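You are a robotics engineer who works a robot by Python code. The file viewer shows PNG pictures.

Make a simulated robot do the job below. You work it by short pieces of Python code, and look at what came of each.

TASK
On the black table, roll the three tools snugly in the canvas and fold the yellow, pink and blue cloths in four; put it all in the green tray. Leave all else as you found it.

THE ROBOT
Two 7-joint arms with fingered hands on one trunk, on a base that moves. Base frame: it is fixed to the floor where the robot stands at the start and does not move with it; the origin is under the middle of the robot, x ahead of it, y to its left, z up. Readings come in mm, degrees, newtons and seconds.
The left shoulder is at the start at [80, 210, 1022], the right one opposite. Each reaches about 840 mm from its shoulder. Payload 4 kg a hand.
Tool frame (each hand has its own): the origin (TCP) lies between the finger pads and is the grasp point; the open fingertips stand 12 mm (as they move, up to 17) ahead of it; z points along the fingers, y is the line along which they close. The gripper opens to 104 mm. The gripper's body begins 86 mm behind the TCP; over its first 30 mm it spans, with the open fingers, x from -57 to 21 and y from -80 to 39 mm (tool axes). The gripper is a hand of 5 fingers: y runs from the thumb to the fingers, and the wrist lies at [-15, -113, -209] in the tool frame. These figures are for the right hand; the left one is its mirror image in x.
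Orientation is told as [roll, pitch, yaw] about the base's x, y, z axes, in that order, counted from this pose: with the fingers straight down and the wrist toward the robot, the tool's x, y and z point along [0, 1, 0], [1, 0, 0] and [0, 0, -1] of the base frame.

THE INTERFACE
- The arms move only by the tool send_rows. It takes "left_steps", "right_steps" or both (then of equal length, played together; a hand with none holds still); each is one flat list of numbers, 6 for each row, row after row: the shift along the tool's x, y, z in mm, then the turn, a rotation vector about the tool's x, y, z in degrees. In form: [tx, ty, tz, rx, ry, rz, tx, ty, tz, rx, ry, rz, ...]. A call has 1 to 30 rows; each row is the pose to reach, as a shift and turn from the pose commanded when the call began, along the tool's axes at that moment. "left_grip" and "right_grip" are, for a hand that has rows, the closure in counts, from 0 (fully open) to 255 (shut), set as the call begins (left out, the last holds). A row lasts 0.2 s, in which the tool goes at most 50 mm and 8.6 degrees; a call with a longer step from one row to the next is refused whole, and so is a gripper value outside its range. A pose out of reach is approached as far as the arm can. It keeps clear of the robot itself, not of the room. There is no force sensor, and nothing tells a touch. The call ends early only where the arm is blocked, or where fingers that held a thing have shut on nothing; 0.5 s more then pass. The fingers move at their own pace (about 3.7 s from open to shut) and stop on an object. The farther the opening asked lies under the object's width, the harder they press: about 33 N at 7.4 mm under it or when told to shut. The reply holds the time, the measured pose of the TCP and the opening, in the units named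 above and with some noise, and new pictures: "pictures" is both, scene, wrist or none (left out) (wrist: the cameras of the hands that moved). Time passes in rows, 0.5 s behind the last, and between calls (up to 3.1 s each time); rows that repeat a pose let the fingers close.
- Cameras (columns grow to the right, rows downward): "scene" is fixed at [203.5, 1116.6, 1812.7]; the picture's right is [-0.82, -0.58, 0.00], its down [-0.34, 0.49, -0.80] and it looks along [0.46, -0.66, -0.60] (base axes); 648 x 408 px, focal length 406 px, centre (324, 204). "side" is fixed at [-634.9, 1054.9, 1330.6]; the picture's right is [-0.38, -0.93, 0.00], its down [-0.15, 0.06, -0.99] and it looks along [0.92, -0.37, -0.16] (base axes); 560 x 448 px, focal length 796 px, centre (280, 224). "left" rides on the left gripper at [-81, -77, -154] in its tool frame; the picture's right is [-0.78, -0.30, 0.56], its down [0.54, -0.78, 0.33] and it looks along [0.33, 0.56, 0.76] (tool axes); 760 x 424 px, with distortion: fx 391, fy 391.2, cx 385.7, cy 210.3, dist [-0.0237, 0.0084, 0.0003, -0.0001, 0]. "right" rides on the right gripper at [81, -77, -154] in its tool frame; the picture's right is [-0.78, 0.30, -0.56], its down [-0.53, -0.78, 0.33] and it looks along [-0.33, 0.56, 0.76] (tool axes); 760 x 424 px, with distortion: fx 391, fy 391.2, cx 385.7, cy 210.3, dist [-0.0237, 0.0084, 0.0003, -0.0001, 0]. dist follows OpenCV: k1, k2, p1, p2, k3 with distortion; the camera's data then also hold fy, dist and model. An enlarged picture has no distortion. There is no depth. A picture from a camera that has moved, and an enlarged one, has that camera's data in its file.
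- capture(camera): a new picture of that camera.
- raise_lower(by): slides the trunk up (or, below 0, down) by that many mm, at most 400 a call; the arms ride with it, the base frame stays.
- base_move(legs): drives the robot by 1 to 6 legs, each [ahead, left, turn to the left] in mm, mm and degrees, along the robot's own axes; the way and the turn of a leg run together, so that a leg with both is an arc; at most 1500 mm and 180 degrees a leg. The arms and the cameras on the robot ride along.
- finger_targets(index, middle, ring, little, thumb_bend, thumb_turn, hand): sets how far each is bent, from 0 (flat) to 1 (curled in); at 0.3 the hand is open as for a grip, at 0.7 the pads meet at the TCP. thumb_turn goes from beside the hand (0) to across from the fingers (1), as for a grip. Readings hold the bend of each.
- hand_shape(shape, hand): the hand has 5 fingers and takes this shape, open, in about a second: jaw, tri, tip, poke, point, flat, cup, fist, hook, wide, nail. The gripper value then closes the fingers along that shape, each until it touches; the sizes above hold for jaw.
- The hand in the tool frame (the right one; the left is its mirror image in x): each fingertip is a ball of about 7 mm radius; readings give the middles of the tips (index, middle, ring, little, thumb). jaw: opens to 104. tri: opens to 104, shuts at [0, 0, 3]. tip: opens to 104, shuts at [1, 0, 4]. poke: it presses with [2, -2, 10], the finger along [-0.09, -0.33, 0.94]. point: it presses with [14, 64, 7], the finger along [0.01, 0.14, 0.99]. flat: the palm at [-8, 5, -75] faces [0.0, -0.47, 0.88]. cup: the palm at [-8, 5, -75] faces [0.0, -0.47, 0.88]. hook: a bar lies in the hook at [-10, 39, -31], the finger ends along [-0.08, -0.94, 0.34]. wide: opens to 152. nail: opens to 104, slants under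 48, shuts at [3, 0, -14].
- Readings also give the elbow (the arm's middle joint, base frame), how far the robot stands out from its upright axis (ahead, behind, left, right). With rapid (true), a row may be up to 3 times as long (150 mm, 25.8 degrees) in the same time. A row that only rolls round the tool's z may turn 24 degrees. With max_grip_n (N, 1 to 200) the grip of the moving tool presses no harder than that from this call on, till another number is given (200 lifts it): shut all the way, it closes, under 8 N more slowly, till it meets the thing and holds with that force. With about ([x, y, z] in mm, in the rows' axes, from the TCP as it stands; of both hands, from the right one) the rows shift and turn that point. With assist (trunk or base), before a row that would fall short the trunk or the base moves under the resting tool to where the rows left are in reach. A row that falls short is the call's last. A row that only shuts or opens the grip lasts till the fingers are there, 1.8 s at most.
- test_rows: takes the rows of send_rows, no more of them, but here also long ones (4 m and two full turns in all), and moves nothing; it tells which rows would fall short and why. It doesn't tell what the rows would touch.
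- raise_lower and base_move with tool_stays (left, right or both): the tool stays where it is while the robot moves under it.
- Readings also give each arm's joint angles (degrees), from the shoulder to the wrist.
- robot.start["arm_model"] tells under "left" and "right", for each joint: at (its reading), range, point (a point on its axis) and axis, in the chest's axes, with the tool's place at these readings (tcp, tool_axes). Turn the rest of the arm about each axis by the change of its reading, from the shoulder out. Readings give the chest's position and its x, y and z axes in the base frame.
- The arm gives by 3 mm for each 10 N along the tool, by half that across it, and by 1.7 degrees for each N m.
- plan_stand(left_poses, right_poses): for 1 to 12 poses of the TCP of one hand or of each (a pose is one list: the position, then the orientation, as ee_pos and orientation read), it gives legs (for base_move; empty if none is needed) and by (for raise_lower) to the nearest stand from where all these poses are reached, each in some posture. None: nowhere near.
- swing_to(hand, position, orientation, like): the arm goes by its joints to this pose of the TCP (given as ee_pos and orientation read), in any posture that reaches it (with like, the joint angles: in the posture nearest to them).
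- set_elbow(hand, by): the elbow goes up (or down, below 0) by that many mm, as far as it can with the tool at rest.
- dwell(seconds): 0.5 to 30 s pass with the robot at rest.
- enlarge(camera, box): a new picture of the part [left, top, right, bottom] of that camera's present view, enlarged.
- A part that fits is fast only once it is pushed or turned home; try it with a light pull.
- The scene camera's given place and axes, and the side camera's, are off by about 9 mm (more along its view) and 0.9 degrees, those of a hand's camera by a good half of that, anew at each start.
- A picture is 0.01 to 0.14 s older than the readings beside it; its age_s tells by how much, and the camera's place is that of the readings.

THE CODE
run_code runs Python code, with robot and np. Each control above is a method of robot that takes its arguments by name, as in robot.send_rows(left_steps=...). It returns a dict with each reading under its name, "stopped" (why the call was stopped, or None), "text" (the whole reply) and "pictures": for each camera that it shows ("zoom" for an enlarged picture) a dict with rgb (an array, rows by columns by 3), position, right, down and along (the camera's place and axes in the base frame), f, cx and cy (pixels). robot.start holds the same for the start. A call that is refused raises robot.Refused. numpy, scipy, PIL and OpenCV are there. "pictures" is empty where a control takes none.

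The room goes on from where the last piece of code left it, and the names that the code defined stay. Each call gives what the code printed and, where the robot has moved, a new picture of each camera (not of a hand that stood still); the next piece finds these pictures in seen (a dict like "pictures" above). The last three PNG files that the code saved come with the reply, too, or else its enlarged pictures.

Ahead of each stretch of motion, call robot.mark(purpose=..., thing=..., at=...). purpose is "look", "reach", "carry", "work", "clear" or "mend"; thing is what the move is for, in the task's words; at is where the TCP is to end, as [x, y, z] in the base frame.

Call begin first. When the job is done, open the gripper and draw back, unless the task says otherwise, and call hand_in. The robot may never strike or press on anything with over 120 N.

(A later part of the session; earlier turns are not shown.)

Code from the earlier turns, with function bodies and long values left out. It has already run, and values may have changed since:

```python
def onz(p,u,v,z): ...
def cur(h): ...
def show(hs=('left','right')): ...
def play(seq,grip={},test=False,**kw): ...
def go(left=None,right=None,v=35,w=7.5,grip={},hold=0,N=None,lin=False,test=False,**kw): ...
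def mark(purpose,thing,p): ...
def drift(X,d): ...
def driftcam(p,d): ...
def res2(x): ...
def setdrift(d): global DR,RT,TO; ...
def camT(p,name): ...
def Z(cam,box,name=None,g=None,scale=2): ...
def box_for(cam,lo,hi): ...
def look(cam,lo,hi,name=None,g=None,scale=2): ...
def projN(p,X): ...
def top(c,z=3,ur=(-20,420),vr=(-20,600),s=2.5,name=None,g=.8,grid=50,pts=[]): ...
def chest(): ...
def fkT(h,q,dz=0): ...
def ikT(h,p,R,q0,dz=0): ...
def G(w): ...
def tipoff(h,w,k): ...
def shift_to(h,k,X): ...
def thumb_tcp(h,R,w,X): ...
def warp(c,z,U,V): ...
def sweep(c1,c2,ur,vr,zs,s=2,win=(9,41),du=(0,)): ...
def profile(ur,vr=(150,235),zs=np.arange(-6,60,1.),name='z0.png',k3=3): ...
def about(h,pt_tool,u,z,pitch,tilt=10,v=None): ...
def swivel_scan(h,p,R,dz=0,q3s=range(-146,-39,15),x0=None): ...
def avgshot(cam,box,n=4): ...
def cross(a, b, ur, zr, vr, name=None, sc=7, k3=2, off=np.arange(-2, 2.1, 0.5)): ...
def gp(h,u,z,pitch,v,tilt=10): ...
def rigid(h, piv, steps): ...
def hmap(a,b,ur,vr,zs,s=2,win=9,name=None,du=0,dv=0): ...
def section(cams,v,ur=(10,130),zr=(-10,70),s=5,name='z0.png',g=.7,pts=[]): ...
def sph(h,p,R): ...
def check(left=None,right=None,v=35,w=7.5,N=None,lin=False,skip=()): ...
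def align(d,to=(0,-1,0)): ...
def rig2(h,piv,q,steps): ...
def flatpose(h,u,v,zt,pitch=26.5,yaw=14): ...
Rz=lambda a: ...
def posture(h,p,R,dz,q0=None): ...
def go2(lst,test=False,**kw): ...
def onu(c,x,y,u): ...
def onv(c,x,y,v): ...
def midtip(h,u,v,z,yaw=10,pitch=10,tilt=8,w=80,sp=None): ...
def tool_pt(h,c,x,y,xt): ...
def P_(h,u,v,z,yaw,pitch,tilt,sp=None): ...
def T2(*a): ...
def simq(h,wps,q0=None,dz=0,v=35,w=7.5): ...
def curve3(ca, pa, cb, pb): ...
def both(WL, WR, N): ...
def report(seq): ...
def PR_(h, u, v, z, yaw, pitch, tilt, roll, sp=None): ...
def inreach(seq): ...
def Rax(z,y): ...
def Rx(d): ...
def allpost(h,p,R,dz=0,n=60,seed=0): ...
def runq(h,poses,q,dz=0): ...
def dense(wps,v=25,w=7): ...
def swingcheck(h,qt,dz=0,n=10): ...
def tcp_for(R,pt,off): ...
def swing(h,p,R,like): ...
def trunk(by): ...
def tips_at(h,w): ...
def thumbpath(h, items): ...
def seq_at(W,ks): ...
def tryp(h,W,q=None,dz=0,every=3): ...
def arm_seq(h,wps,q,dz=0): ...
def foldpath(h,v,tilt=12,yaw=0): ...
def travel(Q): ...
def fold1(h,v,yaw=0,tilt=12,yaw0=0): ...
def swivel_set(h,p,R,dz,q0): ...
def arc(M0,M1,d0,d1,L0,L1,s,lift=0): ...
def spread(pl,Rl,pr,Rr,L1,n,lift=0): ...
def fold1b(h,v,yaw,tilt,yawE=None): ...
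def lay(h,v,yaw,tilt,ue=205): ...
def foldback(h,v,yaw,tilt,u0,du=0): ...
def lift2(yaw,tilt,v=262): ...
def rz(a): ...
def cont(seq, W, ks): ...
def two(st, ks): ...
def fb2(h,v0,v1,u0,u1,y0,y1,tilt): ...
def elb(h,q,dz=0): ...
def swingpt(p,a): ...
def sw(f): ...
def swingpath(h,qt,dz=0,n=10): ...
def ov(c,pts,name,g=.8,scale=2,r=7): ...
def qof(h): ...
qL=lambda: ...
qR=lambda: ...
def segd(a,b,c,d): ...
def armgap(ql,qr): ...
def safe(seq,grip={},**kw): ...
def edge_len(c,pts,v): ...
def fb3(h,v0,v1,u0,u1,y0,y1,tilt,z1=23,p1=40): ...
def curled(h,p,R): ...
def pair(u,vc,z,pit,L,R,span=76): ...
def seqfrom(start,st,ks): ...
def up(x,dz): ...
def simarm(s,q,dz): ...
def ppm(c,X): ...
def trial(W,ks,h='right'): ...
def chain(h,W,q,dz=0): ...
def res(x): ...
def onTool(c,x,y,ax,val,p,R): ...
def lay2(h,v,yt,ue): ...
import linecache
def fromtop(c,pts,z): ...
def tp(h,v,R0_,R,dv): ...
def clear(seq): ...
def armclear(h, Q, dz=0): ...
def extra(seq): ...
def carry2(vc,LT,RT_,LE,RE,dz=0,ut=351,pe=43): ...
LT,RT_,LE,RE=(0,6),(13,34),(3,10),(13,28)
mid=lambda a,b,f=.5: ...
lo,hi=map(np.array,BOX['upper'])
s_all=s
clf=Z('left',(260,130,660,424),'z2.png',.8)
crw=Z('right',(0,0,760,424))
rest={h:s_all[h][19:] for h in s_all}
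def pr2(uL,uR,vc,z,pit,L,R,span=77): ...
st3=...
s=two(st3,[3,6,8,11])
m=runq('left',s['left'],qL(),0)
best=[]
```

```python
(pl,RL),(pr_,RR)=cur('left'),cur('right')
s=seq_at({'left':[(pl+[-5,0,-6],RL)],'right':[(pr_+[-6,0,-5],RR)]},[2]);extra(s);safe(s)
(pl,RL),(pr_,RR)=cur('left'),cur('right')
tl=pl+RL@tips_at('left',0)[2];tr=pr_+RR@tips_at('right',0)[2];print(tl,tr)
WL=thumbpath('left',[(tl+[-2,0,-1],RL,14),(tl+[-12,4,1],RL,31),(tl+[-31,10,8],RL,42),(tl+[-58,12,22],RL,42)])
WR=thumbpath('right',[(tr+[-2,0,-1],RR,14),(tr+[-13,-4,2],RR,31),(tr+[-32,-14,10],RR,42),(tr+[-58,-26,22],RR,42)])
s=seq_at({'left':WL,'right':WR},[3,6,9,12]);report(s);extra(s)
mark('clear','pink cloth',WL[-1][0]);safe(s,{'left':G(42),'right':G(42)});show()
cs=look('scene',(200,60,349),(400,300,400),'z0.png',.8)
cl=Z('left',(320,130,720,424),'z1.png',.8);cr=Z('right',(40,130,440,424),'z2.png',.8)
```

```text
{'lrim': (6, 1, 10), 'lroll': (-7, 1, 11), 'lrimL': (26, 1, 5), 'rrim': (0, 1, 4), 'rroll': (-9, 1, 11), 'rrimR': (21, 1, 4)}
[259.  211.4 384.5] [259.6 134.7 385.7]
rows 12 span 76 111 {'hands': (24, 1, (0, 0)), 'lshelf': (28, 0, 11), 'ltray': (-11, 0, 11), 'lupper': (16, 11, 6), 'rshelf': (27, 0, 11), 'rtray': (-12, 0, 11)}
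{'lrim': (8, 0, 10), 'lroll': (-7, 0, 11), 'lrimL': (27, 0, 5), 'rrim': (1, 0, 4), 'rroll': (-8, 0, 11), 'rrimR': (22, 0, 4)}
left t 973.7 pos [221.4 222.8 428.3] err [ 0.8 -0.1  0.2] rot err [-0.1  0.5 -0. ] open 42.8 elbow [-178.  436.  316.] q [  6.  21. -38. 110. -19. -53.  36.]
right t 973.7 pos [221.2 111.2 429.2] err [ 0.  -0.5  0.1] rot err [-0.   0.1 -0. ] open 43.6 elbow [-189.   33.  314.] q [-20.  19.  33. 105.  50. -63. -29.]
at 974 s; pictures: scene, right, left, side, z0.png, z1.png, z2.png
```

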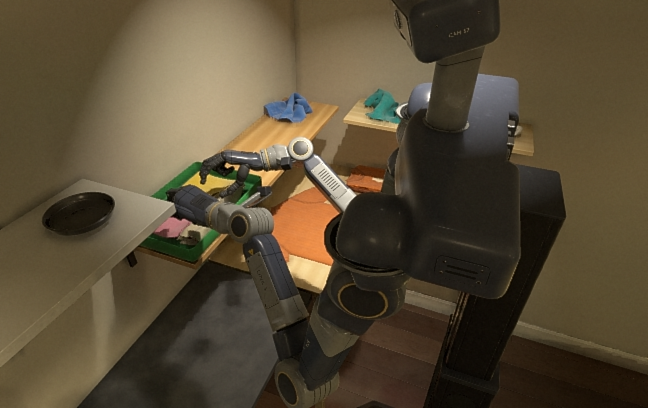

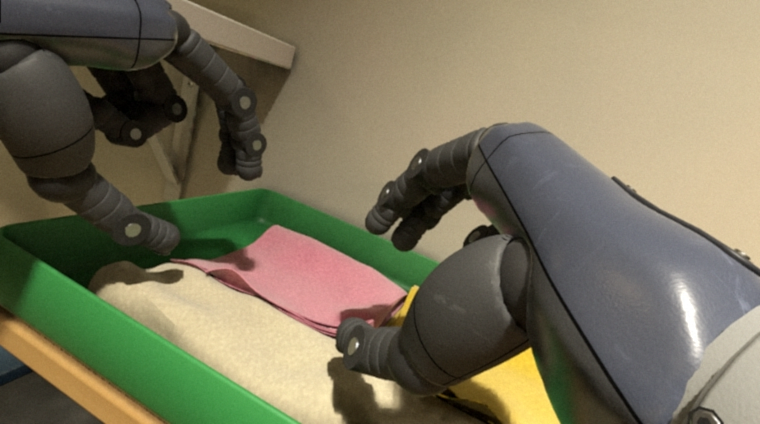

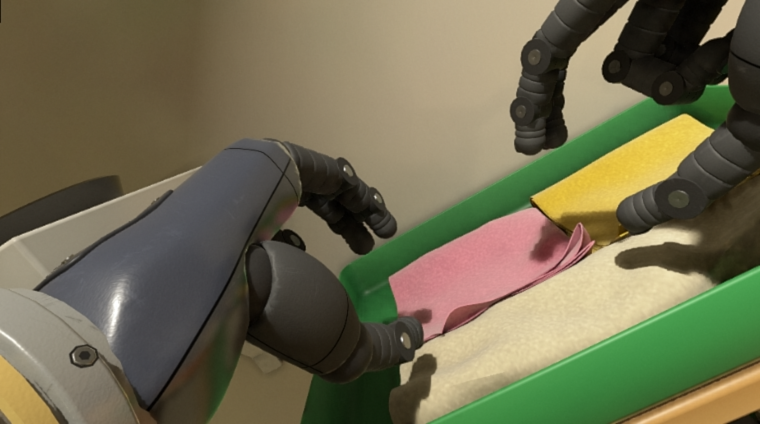

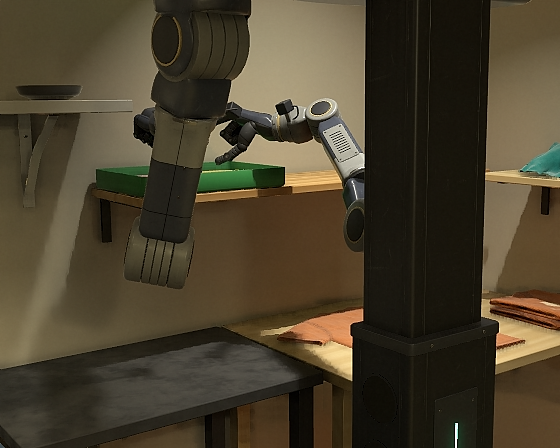

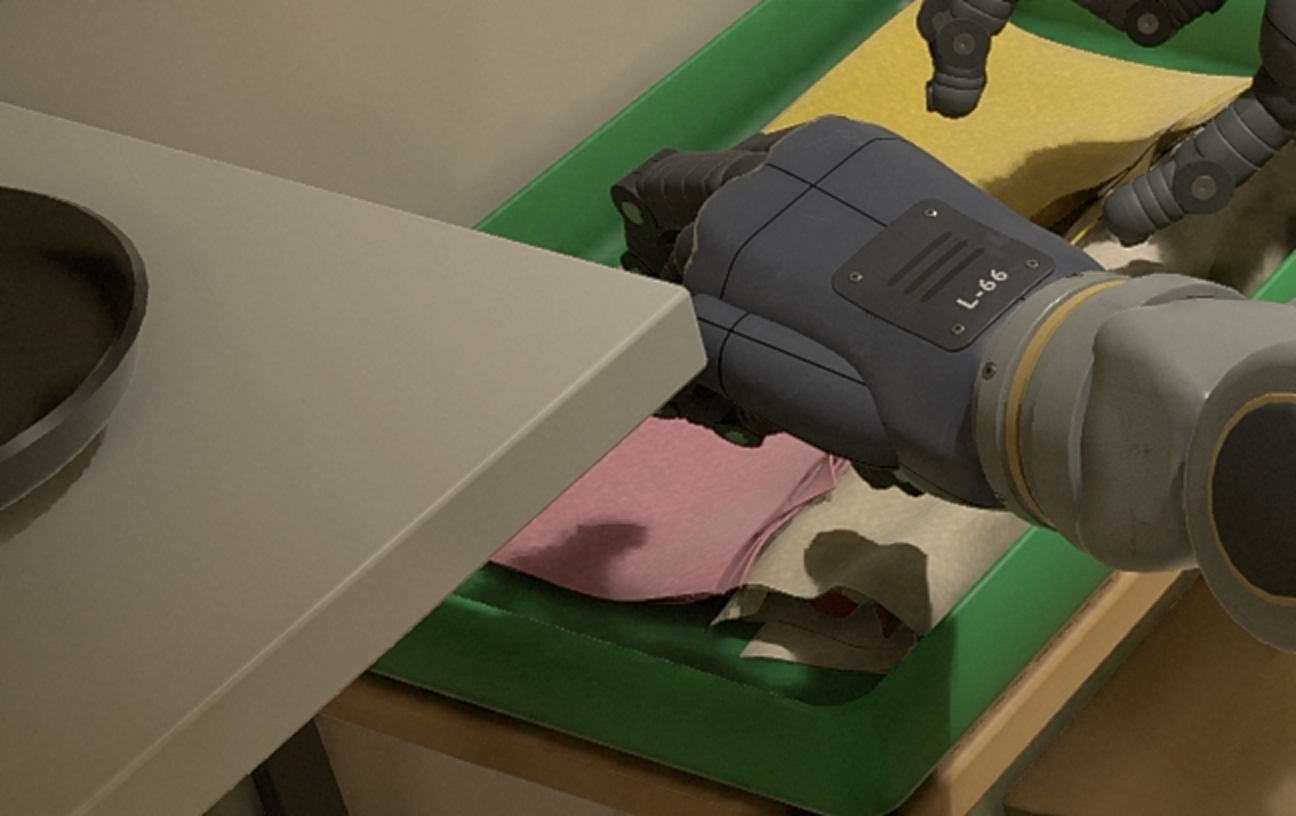

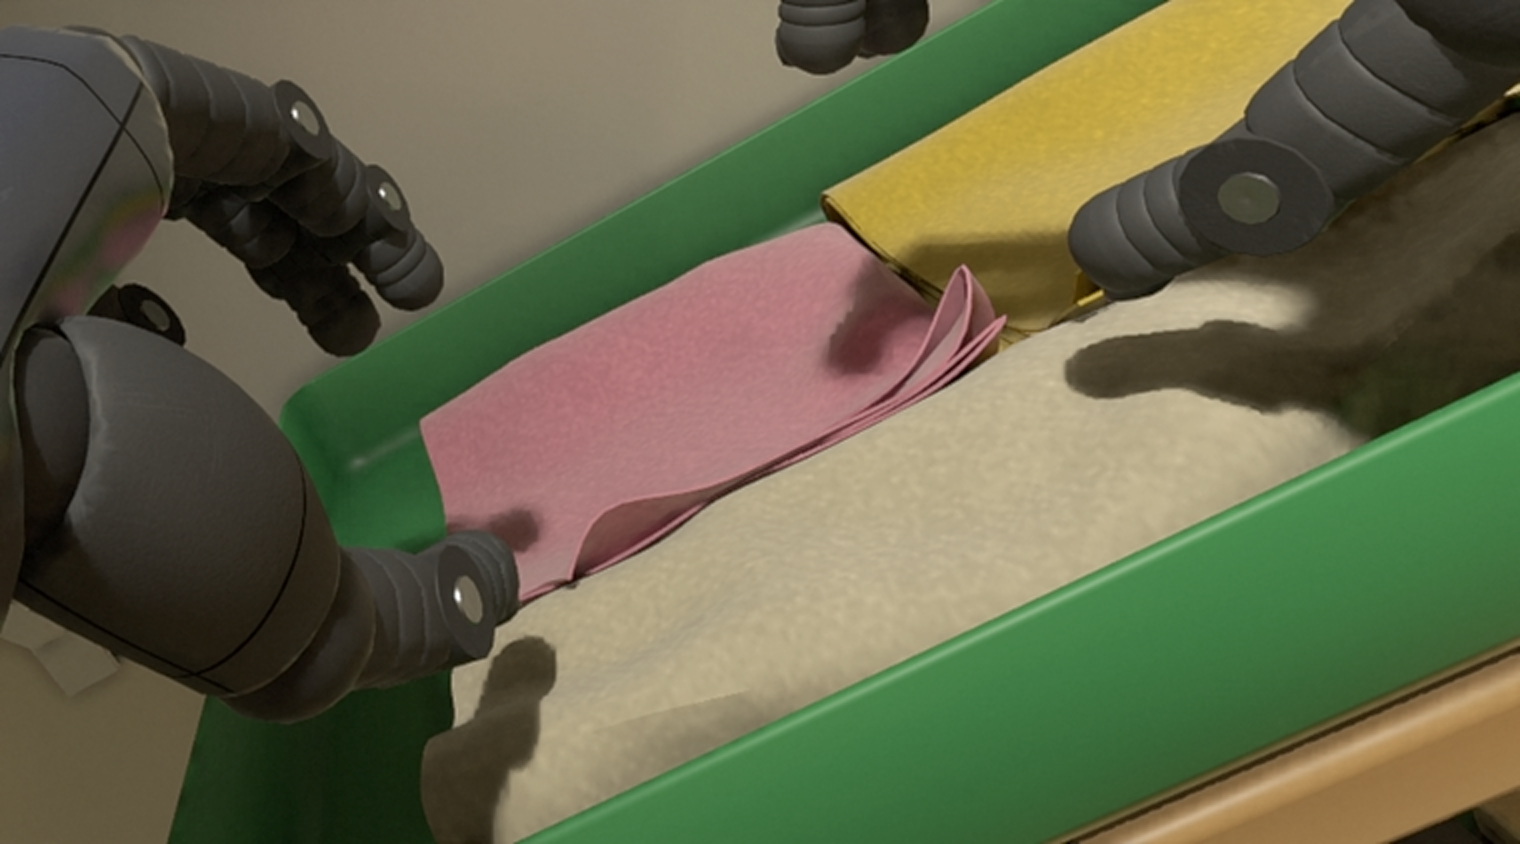

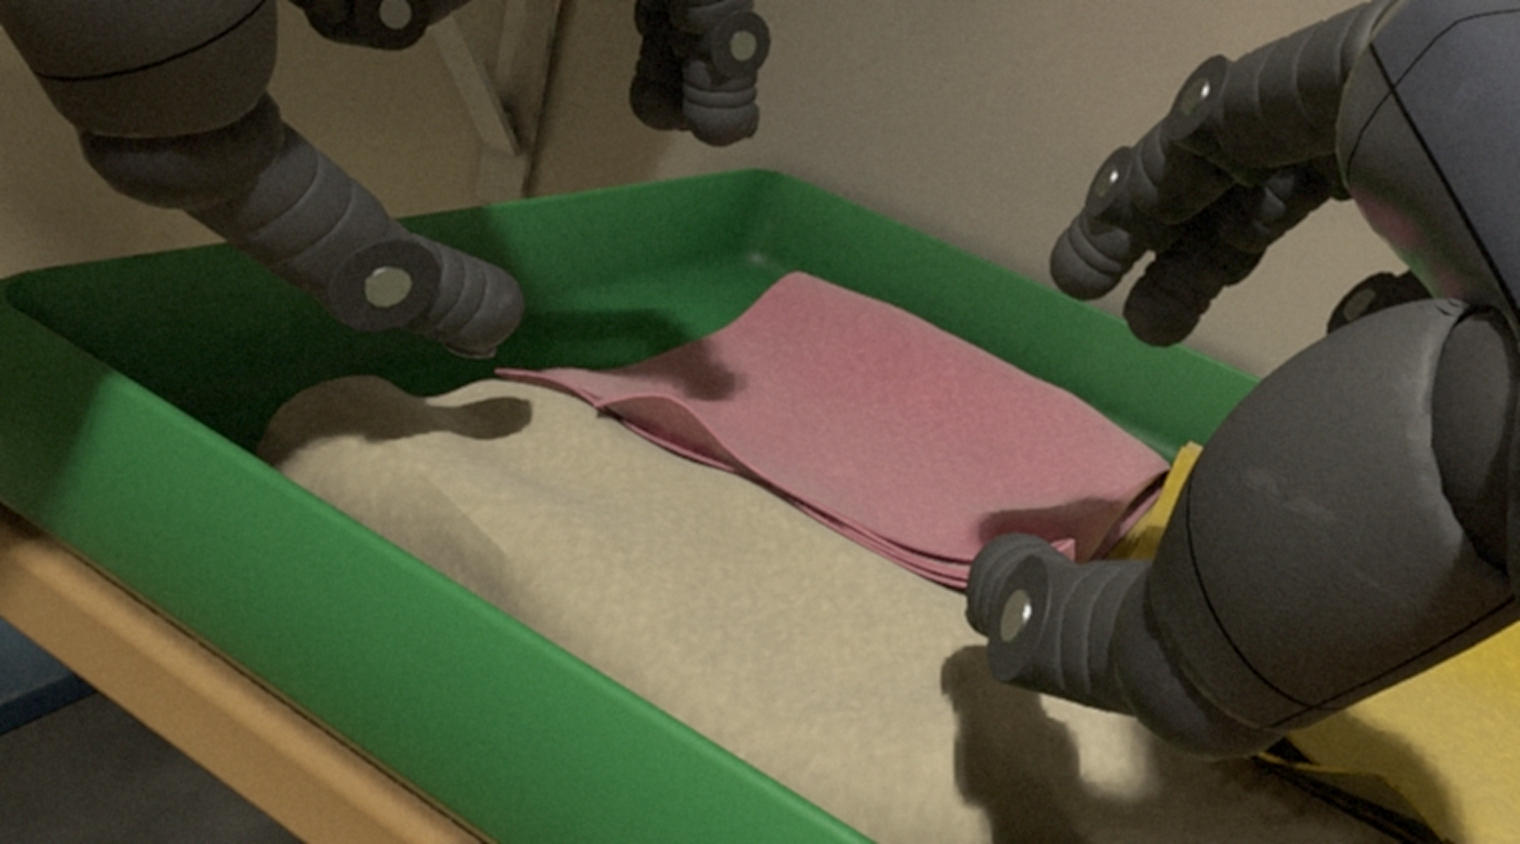

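```python
cs=look('scene',(250,-620,349),(400,-430,440),'z0.png',0.8)
cd=look('side',(250,-620,349),(400,-430,440),'z1.png',0.8)
print(cs['position'],cd['position'])
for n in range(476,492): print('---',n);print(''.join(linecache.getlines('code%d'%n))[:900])
```

```text
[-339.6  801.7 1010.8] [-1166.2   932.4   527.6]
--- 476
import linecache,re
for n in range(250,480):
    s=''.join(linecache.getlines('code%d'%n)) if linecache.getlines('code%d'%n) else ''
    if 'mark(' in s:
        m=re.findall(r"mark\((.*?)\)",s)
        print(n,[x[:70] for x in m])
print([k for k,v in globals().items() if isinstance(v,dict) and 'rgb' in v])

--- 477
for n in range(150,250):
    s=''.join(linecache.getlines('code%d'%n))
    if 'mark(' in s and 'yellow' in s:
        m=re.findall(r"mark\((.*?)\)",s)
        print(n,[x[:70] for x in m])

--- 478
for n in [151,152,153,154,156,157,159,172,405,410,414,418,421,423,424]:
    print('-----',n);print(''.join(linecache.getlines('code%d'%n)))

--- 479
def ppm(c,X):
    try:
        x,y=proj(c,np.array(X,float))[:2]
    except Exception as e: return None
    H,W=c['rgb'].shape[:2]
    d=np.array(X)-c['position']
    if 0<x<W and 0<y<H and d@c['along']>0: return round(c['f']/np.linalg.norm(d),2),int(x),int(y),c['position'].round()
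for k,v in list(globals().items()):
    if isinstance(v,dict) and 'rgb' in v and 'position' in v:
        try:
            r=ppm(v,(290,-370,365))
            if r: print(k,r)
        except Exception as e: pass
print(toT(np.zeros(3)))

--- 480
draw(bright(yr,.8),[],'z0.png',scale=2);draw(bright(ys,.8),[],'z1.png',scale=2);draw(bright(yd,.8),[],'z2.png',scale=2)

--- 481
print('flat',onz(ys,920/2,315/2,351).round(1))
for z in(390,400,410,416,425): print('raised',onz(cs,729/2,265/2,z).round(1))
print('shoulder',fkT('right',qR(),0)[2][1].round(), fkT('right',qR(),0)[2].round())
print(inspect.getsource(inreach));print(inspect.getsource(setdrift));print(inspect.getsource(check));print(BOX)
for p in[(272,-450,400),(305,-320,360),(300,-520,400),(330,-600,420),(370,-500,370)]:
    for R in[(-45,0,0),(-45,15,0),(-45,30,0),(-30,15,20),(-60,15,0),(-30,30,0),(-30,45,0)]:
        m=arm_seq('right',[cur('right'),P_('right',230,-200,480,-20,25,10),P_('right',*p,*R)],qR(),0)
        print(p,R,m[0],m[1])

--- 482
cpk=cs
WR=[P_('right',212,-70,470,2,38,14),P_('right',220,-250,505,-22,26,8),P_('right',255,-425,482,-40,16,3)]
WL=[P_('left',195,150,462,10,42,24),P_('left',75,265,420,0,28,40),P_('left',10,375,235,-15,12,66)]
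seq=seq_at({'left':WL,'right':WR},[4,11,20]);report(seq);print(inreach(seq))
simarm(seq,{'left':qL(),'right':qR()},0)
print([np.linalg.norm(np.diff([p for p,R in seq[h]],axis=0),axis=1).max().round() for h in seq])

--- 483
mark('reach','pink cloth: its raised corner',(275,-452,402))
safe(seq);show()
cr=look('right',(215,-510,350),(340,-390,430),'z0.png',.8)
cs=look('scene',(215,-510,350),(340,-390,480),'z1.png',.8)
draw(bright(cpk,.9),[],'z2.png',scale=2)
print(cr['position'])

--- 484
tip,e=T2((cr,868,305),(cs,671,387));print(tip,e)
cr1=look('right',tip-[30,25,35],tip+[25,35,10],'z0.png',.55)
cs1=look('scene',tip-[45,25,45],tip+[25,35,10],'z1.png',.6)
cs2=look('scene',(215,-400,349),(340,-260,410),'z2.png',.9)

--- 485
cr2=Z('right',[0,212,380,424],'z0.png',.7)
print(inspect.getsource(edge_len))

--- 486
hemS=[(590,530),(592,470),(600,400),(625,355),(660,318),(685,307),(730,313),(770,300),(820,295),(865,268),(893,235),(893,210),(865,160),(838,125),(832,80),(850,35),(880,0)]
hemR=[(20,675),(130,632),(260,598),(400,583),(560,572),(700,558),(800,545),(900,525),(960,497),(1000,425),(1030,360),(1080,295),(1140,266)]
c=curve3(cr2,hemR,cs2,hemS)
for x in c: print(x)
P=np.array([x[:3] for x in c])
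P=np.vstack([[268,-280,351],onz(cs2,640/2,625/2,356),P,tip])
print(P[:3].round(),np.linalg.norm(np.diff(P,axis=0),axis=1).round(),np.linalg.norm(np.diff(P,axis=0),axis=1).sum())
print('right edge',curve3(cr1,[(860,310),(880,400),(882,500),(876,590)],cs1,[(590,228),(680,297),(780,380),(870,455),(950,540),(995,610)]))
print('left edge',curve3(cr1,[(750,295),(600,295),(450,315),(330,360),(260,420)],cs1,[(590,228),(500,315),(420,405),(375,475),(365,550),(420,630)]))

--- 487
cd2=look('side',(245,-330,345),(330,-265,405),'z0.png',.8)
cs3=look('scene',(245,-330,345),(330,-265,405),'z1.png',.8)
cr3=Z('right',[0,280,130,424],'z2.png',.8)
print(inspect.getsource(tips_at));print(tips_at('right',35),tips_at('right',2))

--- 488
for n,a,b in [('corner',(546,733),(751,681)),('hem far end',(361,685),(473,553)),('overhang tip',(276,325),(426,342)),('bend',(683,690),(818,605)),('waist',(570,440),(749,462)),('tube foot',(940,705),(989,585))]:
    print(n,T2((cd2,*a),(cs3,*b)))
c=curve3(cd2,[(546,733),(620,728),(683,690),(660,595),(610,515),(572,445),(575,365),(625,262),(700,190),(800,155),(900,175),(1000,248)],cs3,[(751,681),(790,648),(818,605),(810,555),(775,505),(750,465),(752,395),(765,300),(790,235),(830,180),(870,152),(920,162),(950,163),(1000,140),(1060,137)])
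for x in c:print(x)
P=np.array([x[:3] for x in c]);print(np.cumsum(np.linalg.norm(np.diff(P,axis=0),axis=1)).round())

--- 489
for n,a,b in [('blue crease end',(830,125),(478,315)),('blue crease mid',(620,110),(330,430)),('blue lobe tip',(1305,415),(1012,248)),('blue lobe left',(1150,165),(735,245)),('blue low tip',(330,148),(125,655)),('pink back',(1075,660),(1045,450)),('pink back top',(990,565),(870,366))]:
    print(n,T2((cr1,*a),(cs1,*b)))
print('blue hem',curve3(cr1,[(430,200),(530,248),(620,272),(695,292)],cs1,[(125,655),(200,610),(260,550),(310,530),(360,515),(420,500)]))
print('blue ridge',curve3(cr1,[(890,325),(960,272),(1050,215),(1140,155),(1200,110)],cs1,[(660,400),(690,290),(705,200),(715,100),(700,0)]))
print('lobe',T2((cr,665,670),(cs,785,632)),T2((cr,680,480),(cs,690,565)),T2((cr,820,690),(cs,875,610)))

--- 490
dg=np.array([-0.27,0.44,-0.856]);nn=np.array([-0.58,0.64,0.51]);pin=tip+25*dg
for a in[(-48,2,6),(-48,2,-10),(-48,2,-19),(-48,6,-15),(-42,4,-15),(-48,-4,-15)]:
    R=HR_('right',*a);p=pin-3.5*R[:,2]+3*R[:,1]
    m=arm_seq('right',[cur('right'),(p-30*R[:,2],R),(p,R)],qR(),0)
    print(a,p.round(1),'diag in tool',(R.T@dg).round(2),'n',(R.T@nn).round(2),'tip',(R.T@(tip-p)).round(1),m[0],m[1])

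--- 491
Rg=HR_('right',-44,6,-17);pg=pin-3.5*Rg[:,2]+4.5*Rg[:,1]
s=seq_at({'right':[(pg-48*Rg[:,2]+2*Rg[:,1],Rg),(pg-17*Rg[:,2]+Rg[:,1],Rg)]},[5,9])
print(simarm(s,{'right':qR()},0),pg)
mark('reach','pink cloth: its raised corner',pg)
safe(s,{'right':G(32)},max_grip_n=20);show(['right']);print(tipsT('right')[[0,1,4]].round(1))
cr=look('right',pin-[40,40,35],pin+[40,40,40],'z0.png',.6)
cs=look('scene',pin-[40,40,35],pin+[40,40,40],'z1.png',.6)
at 974 s; pictures: z0.png, z1.png
```

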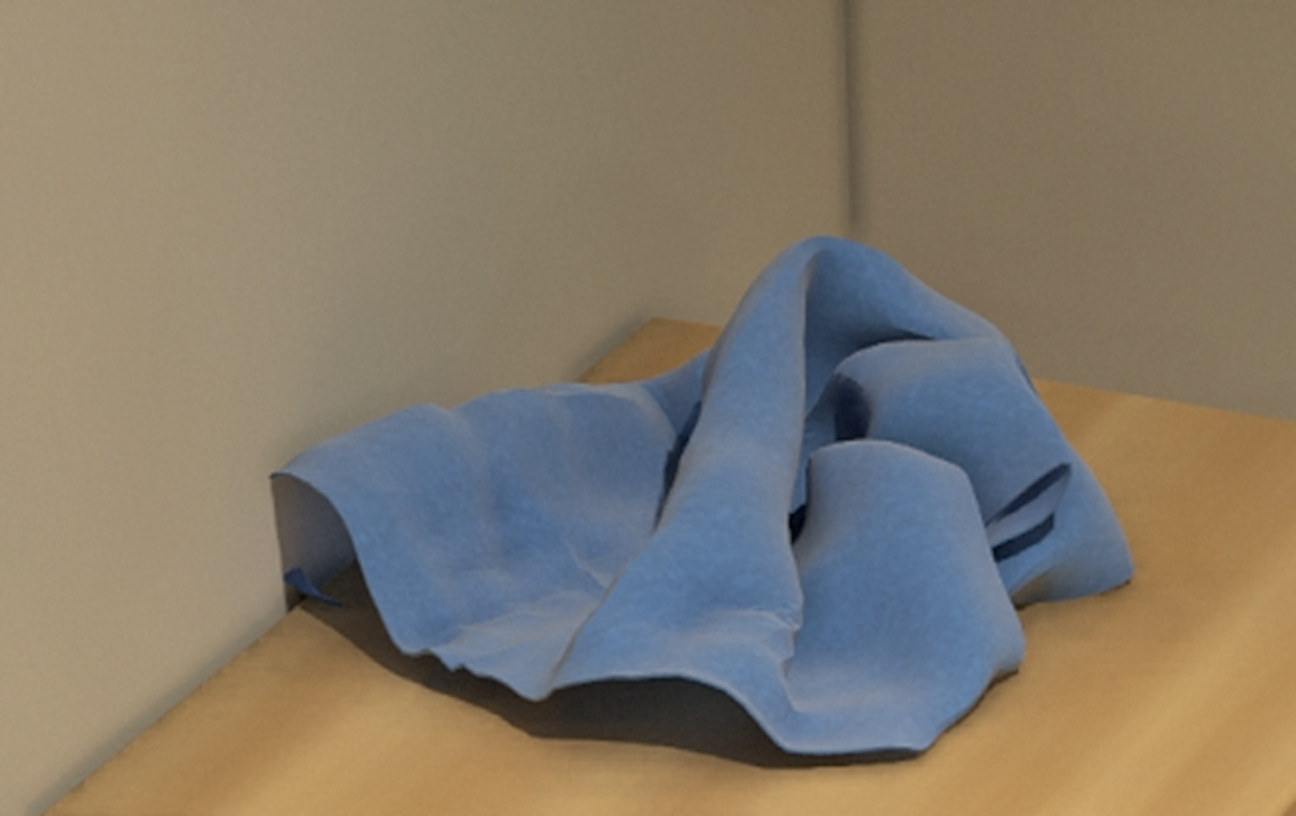

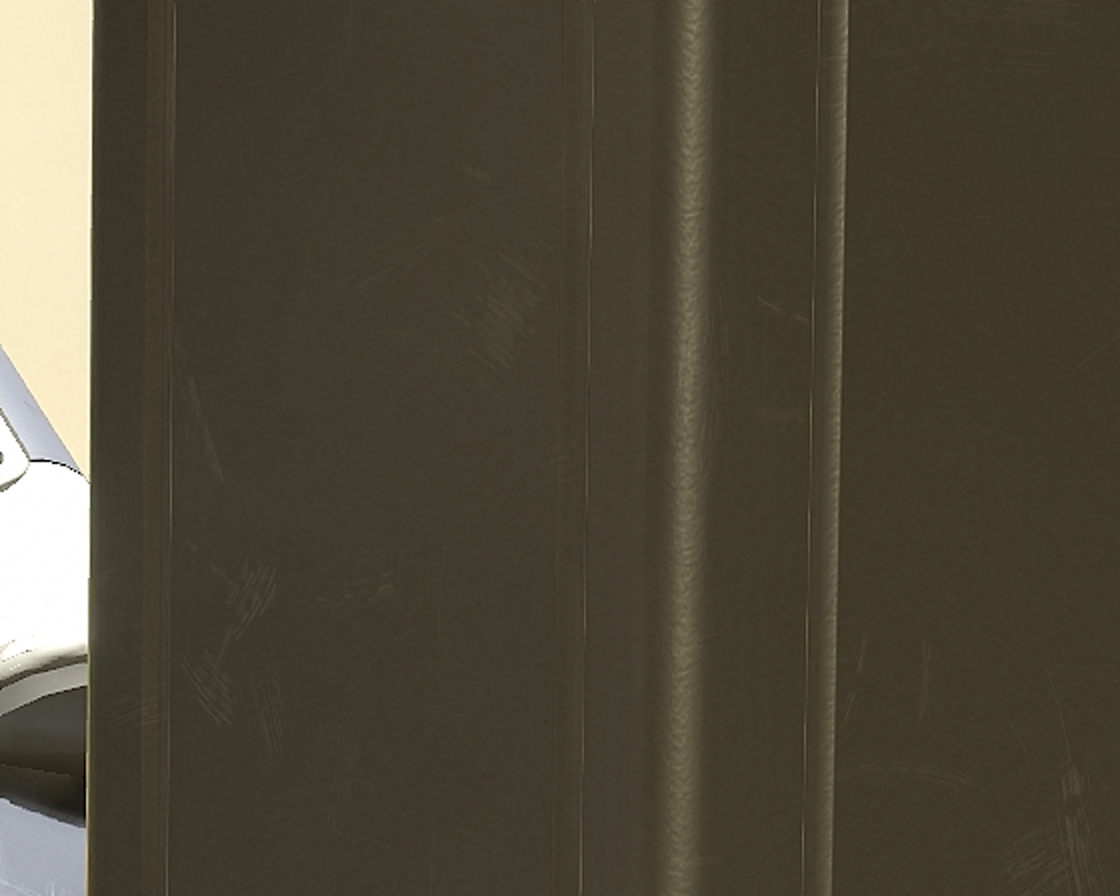

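```python
cbs=cs
for n,(x,y) in dict(a=(925,750),b=(785,750),c=(660,678),d=(540,698),e=(400,650),f=(1020,665),g=(1130,578),h=(1015,603),w=(290,610),tip=(340,603)).items():
    print(n,[onz(cs,x/2,y/2,z).round().tolist() for z in(350,358,370)])
print('wall',onu(cs,275/2,475/2,398).round(),onu(cs,290/2,610/2,398).round())
for n,(x,y) in dict(sa=(915,757),sb=(770,768),sc=(660,745),sd=(535,735),se=(420,680)).items(): print(n,onz(cs,x/2,y/2,349).round())
top(cs,352,(220,420),(-660,-400),4,'z2.png',grid=20)
cs1=look('scene',(255,-500,349),(320,-440,380),'z0.png',0.7)
```

```text
a [[239.0, -467.0, 350.0], [232.0, -451.0, 358.0], [222.0, -428.0, 370.0]]
b [[267.0, -455.0, 350.0], [259.0, -440.0, 358.0], [248.0, -417.0, 370.0]]
c [[307.0, -477.0, 350.0], [299.0, -461.0, 358.0], [287.0, -438.0, 370.0]]
d [[327.0, -457.0, 350.0], [318.0, -442.0, 358.0], [306.0, -419.0, 370.0]]
e [[366.0, -467.0, 350.0], [357.0, -452.0, 358.0], [344.0, -429.0, 370.0]]
f [[237.0, -514.0, 350.0], [230.0, -498.0, 358.0], [220.0, -474.0, 370.0]]
g [[233.0, -566.0, 350.0], [226.0, -549.0, 358.0], [216.0, -524.0, 370.0]]
h [[251.0, -543.0, 350.0], [244.0, -527.0, 358.0], [233.0, -502.0, 370.0]]
w [[398.0, -476.0, 350.0], [389.0, -461.0, 358.0], [375.0, -438.0, 370.0]]
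tip [[389.0, -484.0, 350.0], [380.0, -468.0, 358.0], [367.0, -445.0, 370.0]]
wall [ 398. -475.  382.] [ 398. -477.  350.]
sa [ 241. -465.  349.]
sb [ 267. -447.  349.]
sc [ 293. -448.  349.]
sd [ 320. -442.  349.]
se [ 356. -457.  349.]
at 974 s; pictures: z2.png, z0.png
```

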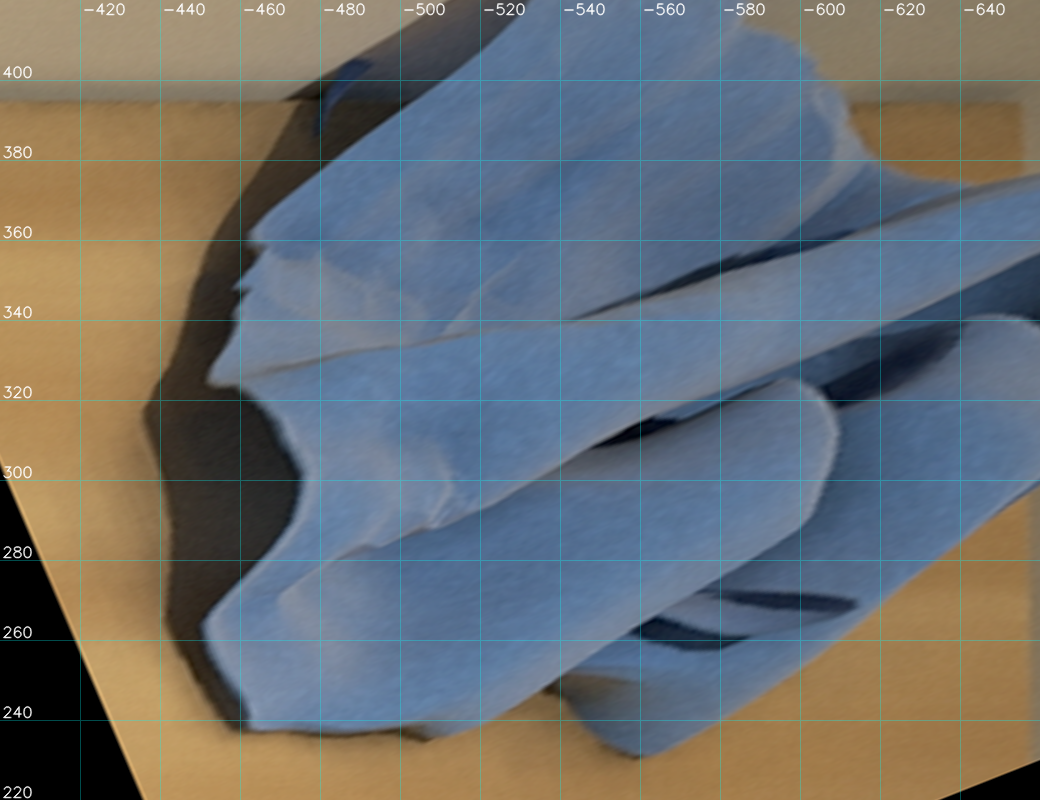

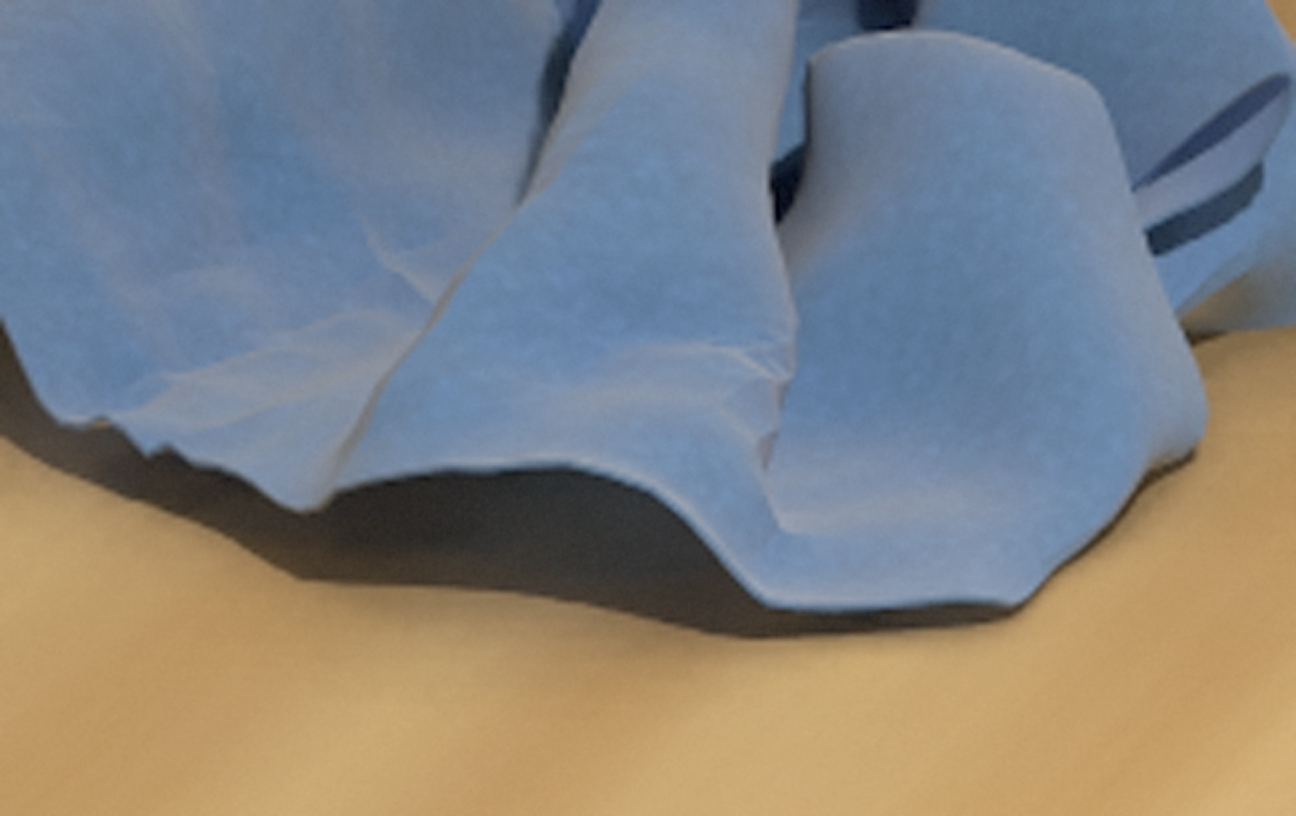

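```python
WR=[P_('right',200,30,462,8,40,22),P_('right',195,-180,490,-16,30,10),P_('right',222,-400,455,-46,22,2)]
WL=[P_('left',140,222,440,3,40,13),P_('left',50,285,385,0,26,38),P_('left',10,375,235,-15,12,66)]
seq=seq_at({'left':WL,'right':WR},[4,11,20]);report(seq);extra(seq);print(inreach(seq))
simarm(seq,{'left':qL(),'right':qR()},0)
print([np.linalg.norm(np.diff([p for p,R in seq[h]],axis=0),axis=1).max().round() for h in seq])
p,R=WR[-1];print(p+R@np.array([81,-77,-154.]),R@np.array([-.33,.56,.76]))
```

```text
rows 20 span 130 833 {'hands': (72, 0, (0, 0)), 'ltray': (31, 0, 11), 'lupper': (22, 0, 6), 'rtray': (34, 0, 11)}
{'lrim': (28, 0, 11)}
True
   left (10, np.float64(0.0), 86, 12) [ 29. -24.  11.  99.  88. -72. -36.] [-385.  339.  337.]
   right (26, np.float64(0.0), 300, 5) [ 21.  55.  31.  79. -18. -68. -10.] [-36. -80. 417.]
[np.float64(24.0), np.float64(33.0)]
[ 186.  -253.9  571.5] [ 0.3 -0.8 -0.5]
at 974 s; pictures: scene, side
```

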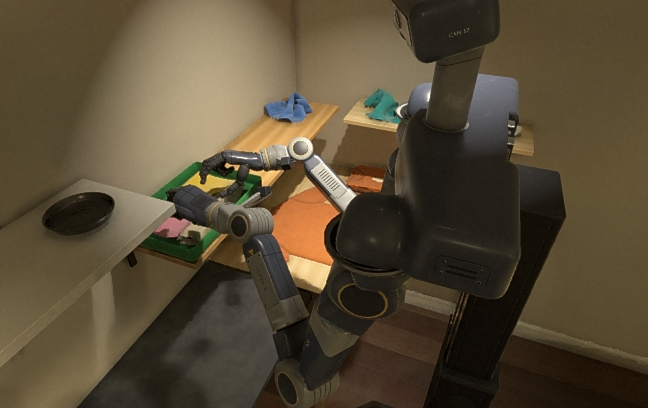

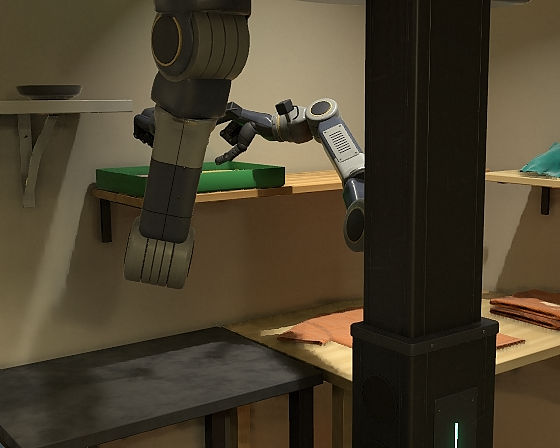

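```python
mark('reach','blue cloth: its near corner',(240,-465,356))
safe(seq);show()
cr=look('right',(220,-620,349),(400,-430,440),'z0.png',.8)
cs=look('scene',(150,-40,349),(400,300,391),'z1.png',0.8); top(cs,362,(140,410),(-60,320),3,'z2.png',grid=20)
```

```text
left t 978.7 pos [ 10.5 373.9 234.6] err [ 0.5 -1.1 -0.4] rot err [0.1 0.1 0.1] open 42.8 elbow [-386.  337.  337.] q [ 31. -24.  10. 100.  87. -72. -36.]
right t 978.7 pos [ 222.9 -400.5  455.4] err [ 0.9 -0.5  0.4] rot err [0.1 0.  0.1] open 43.6 elbow [-37. -79. 419.] q [ 21.  56.  31.  79. -18. -68. -10.]
at 979 s; pictures: scene, right, left, side, z0.png, z1.png, z2.png
```

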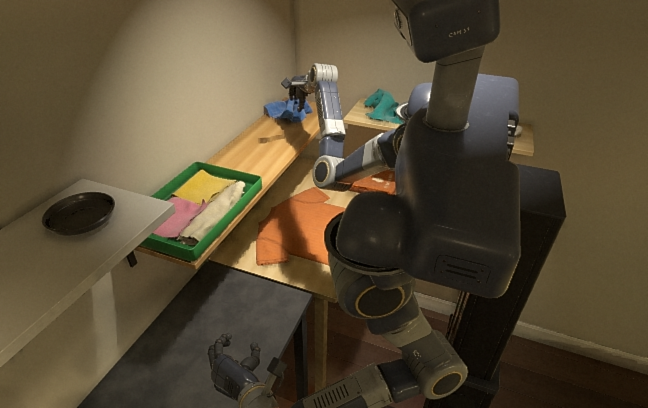

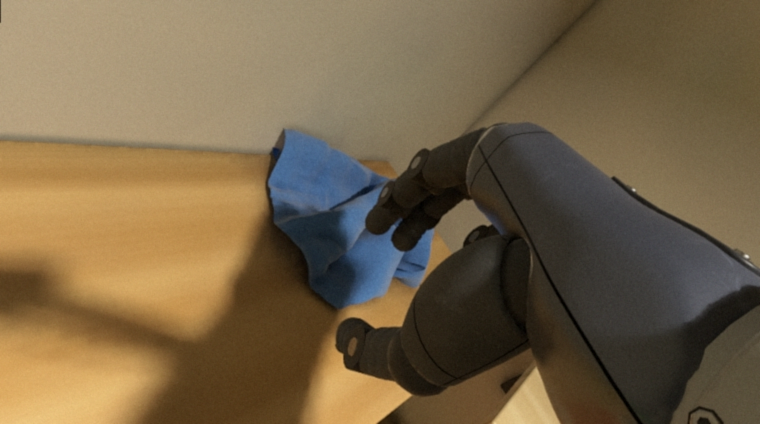

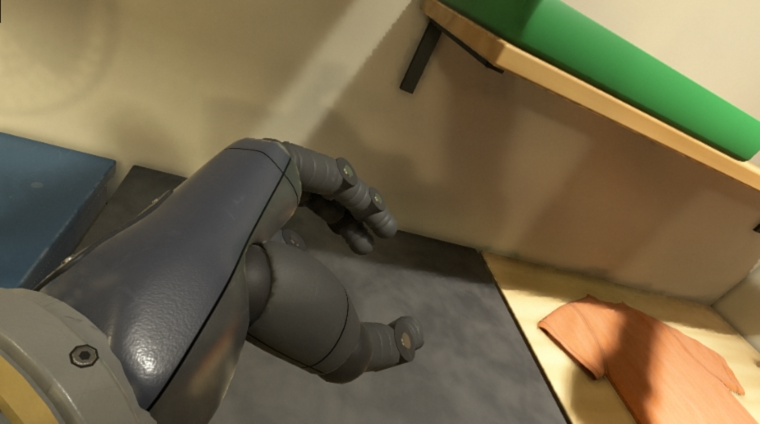

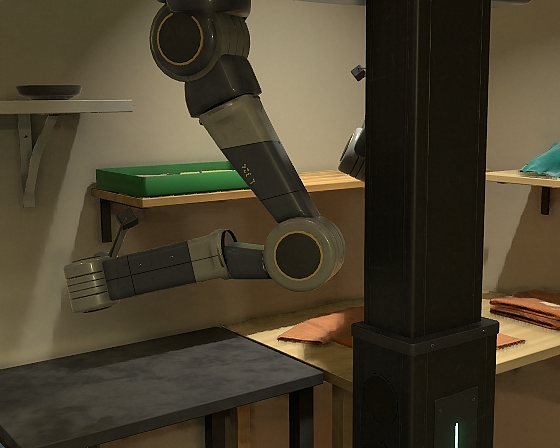

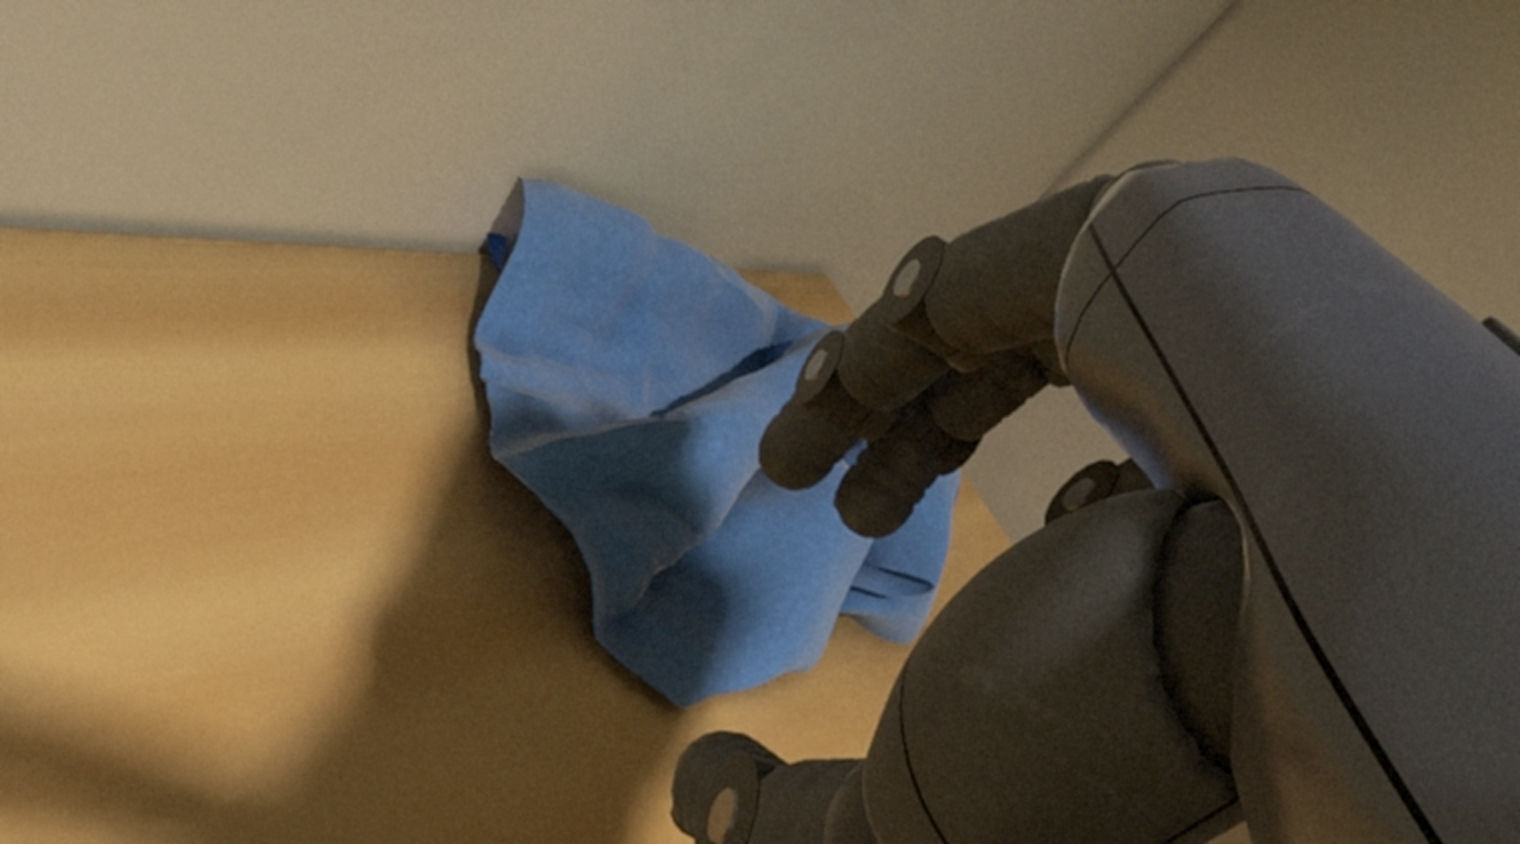

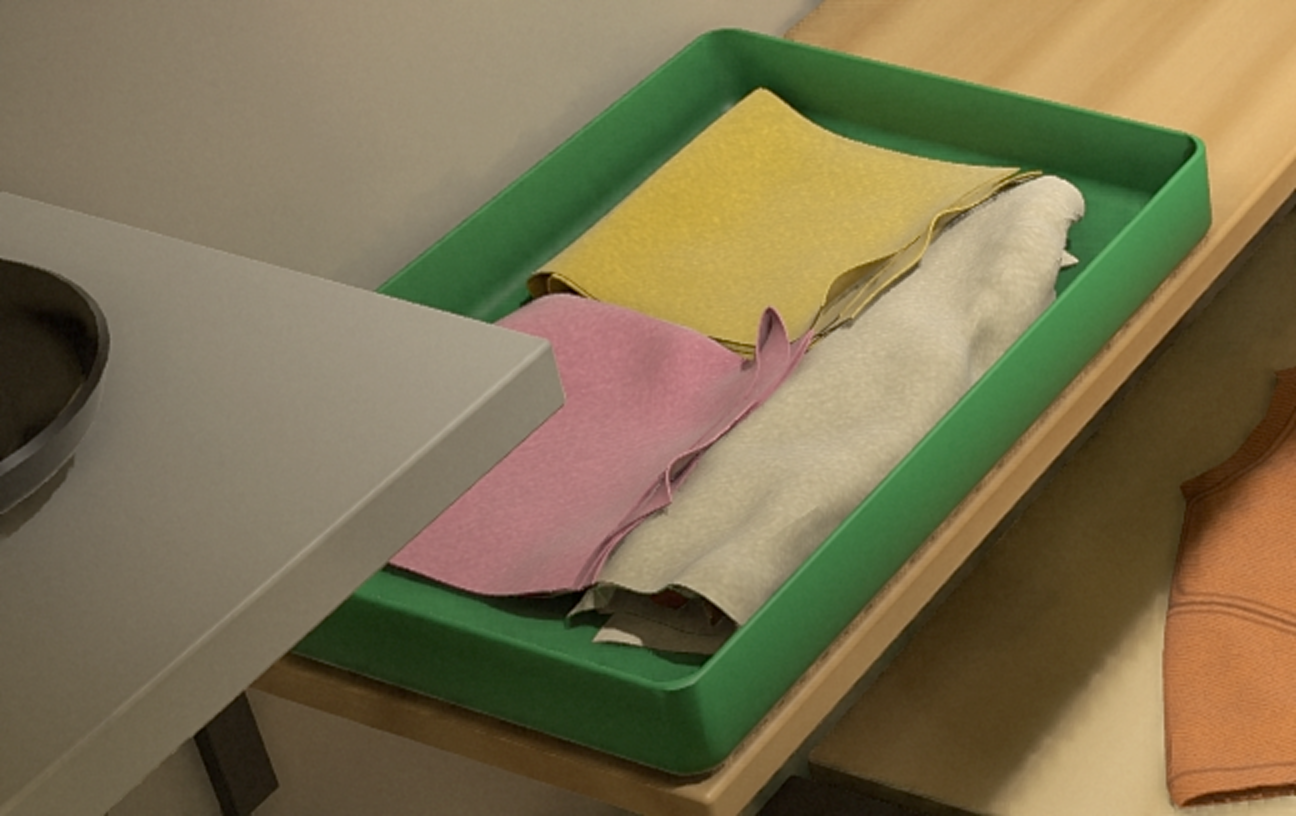

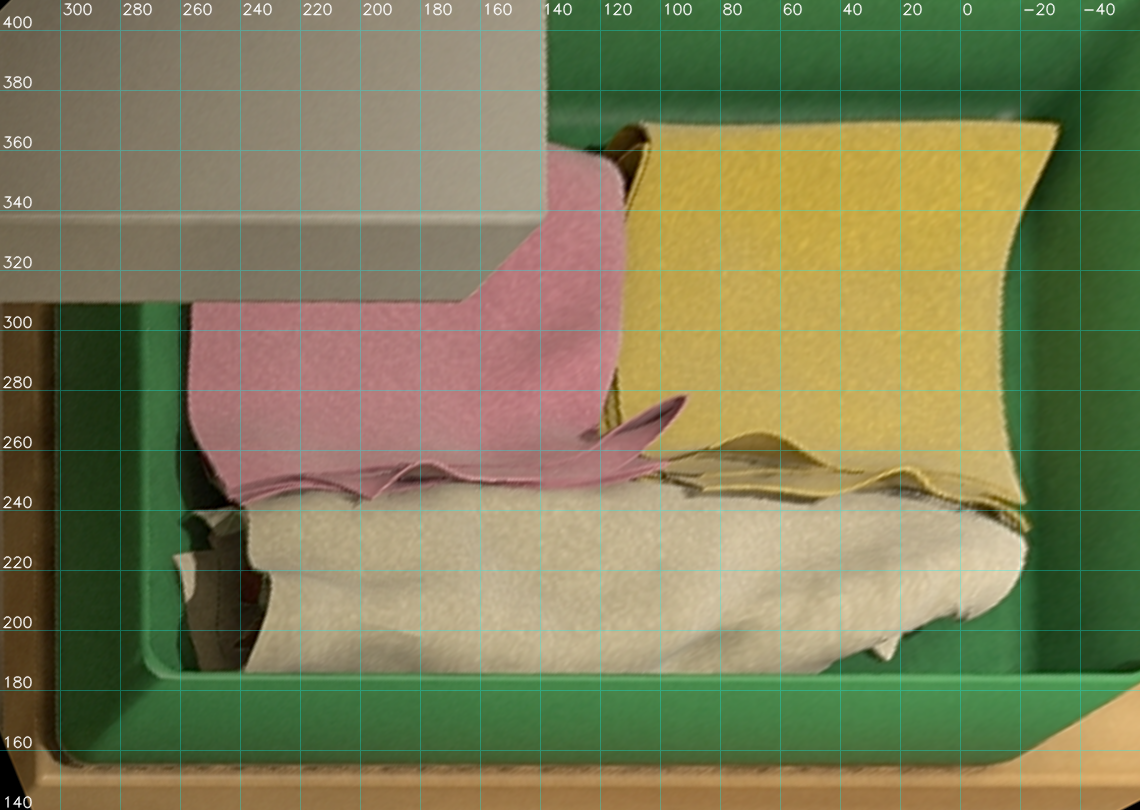

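```python
crb=cr
for n,a,b in [('a',(682,708),(925,750)),('b',(596,635),(785,750)),('d',(492,455),(540,698)),('e',(477,335),(400,650)),('f',(812,668),(1020,668)),('walltop',(520,178),(275,475)),('tip',(500,270),(340,603)),('tipbase',(490,235),(295,570)),('g',(905,642),(1130,578)),('loop',(932,588),(1068,465))]:
    print(n,T2((cr,*a),(cbs,*b)))
cr1=Z('right',(290,240,417,320),'z0.png',.5)
cs1=look('scene',(230,-520,349),(290,-440,365),'z1.png',0.6)
cr2=Z('right',(240,110,367,230),'z2.png',.6)
```

```text
a (array([ 243.1, -472.7,  346.3]), [1.0, 1.0])
b (array([ 268.2, -455.3,  349.4]), [1.0, 1.0])
d (array([ 322.2, -446.5,  355.9]), [1.4, 1.4])
e (array([ 366.8, -465.9,  351.6]), [2.1, 2.1])
f (array([ 243.1, -529.4,  342.4]), [1.3, 1.3])
walltop (array([ 405.5, -485.1,  379.3]), [2.7, 2.7])
tip (array([ 395.4, -490.2,  348.5]), [3.1, 3.1])
tipbase (array([ 402.7, -485.1,  357.1]), [2.7, 2.7])
g (array([ 238.9, -579.3,  343.1]), [0.3, 0.3])
loop (array([ 242.6, -553.8,  380.1]), [0.3, 0.3])
at 979 s; pictures: z0.png, z1.png, z2.png
```

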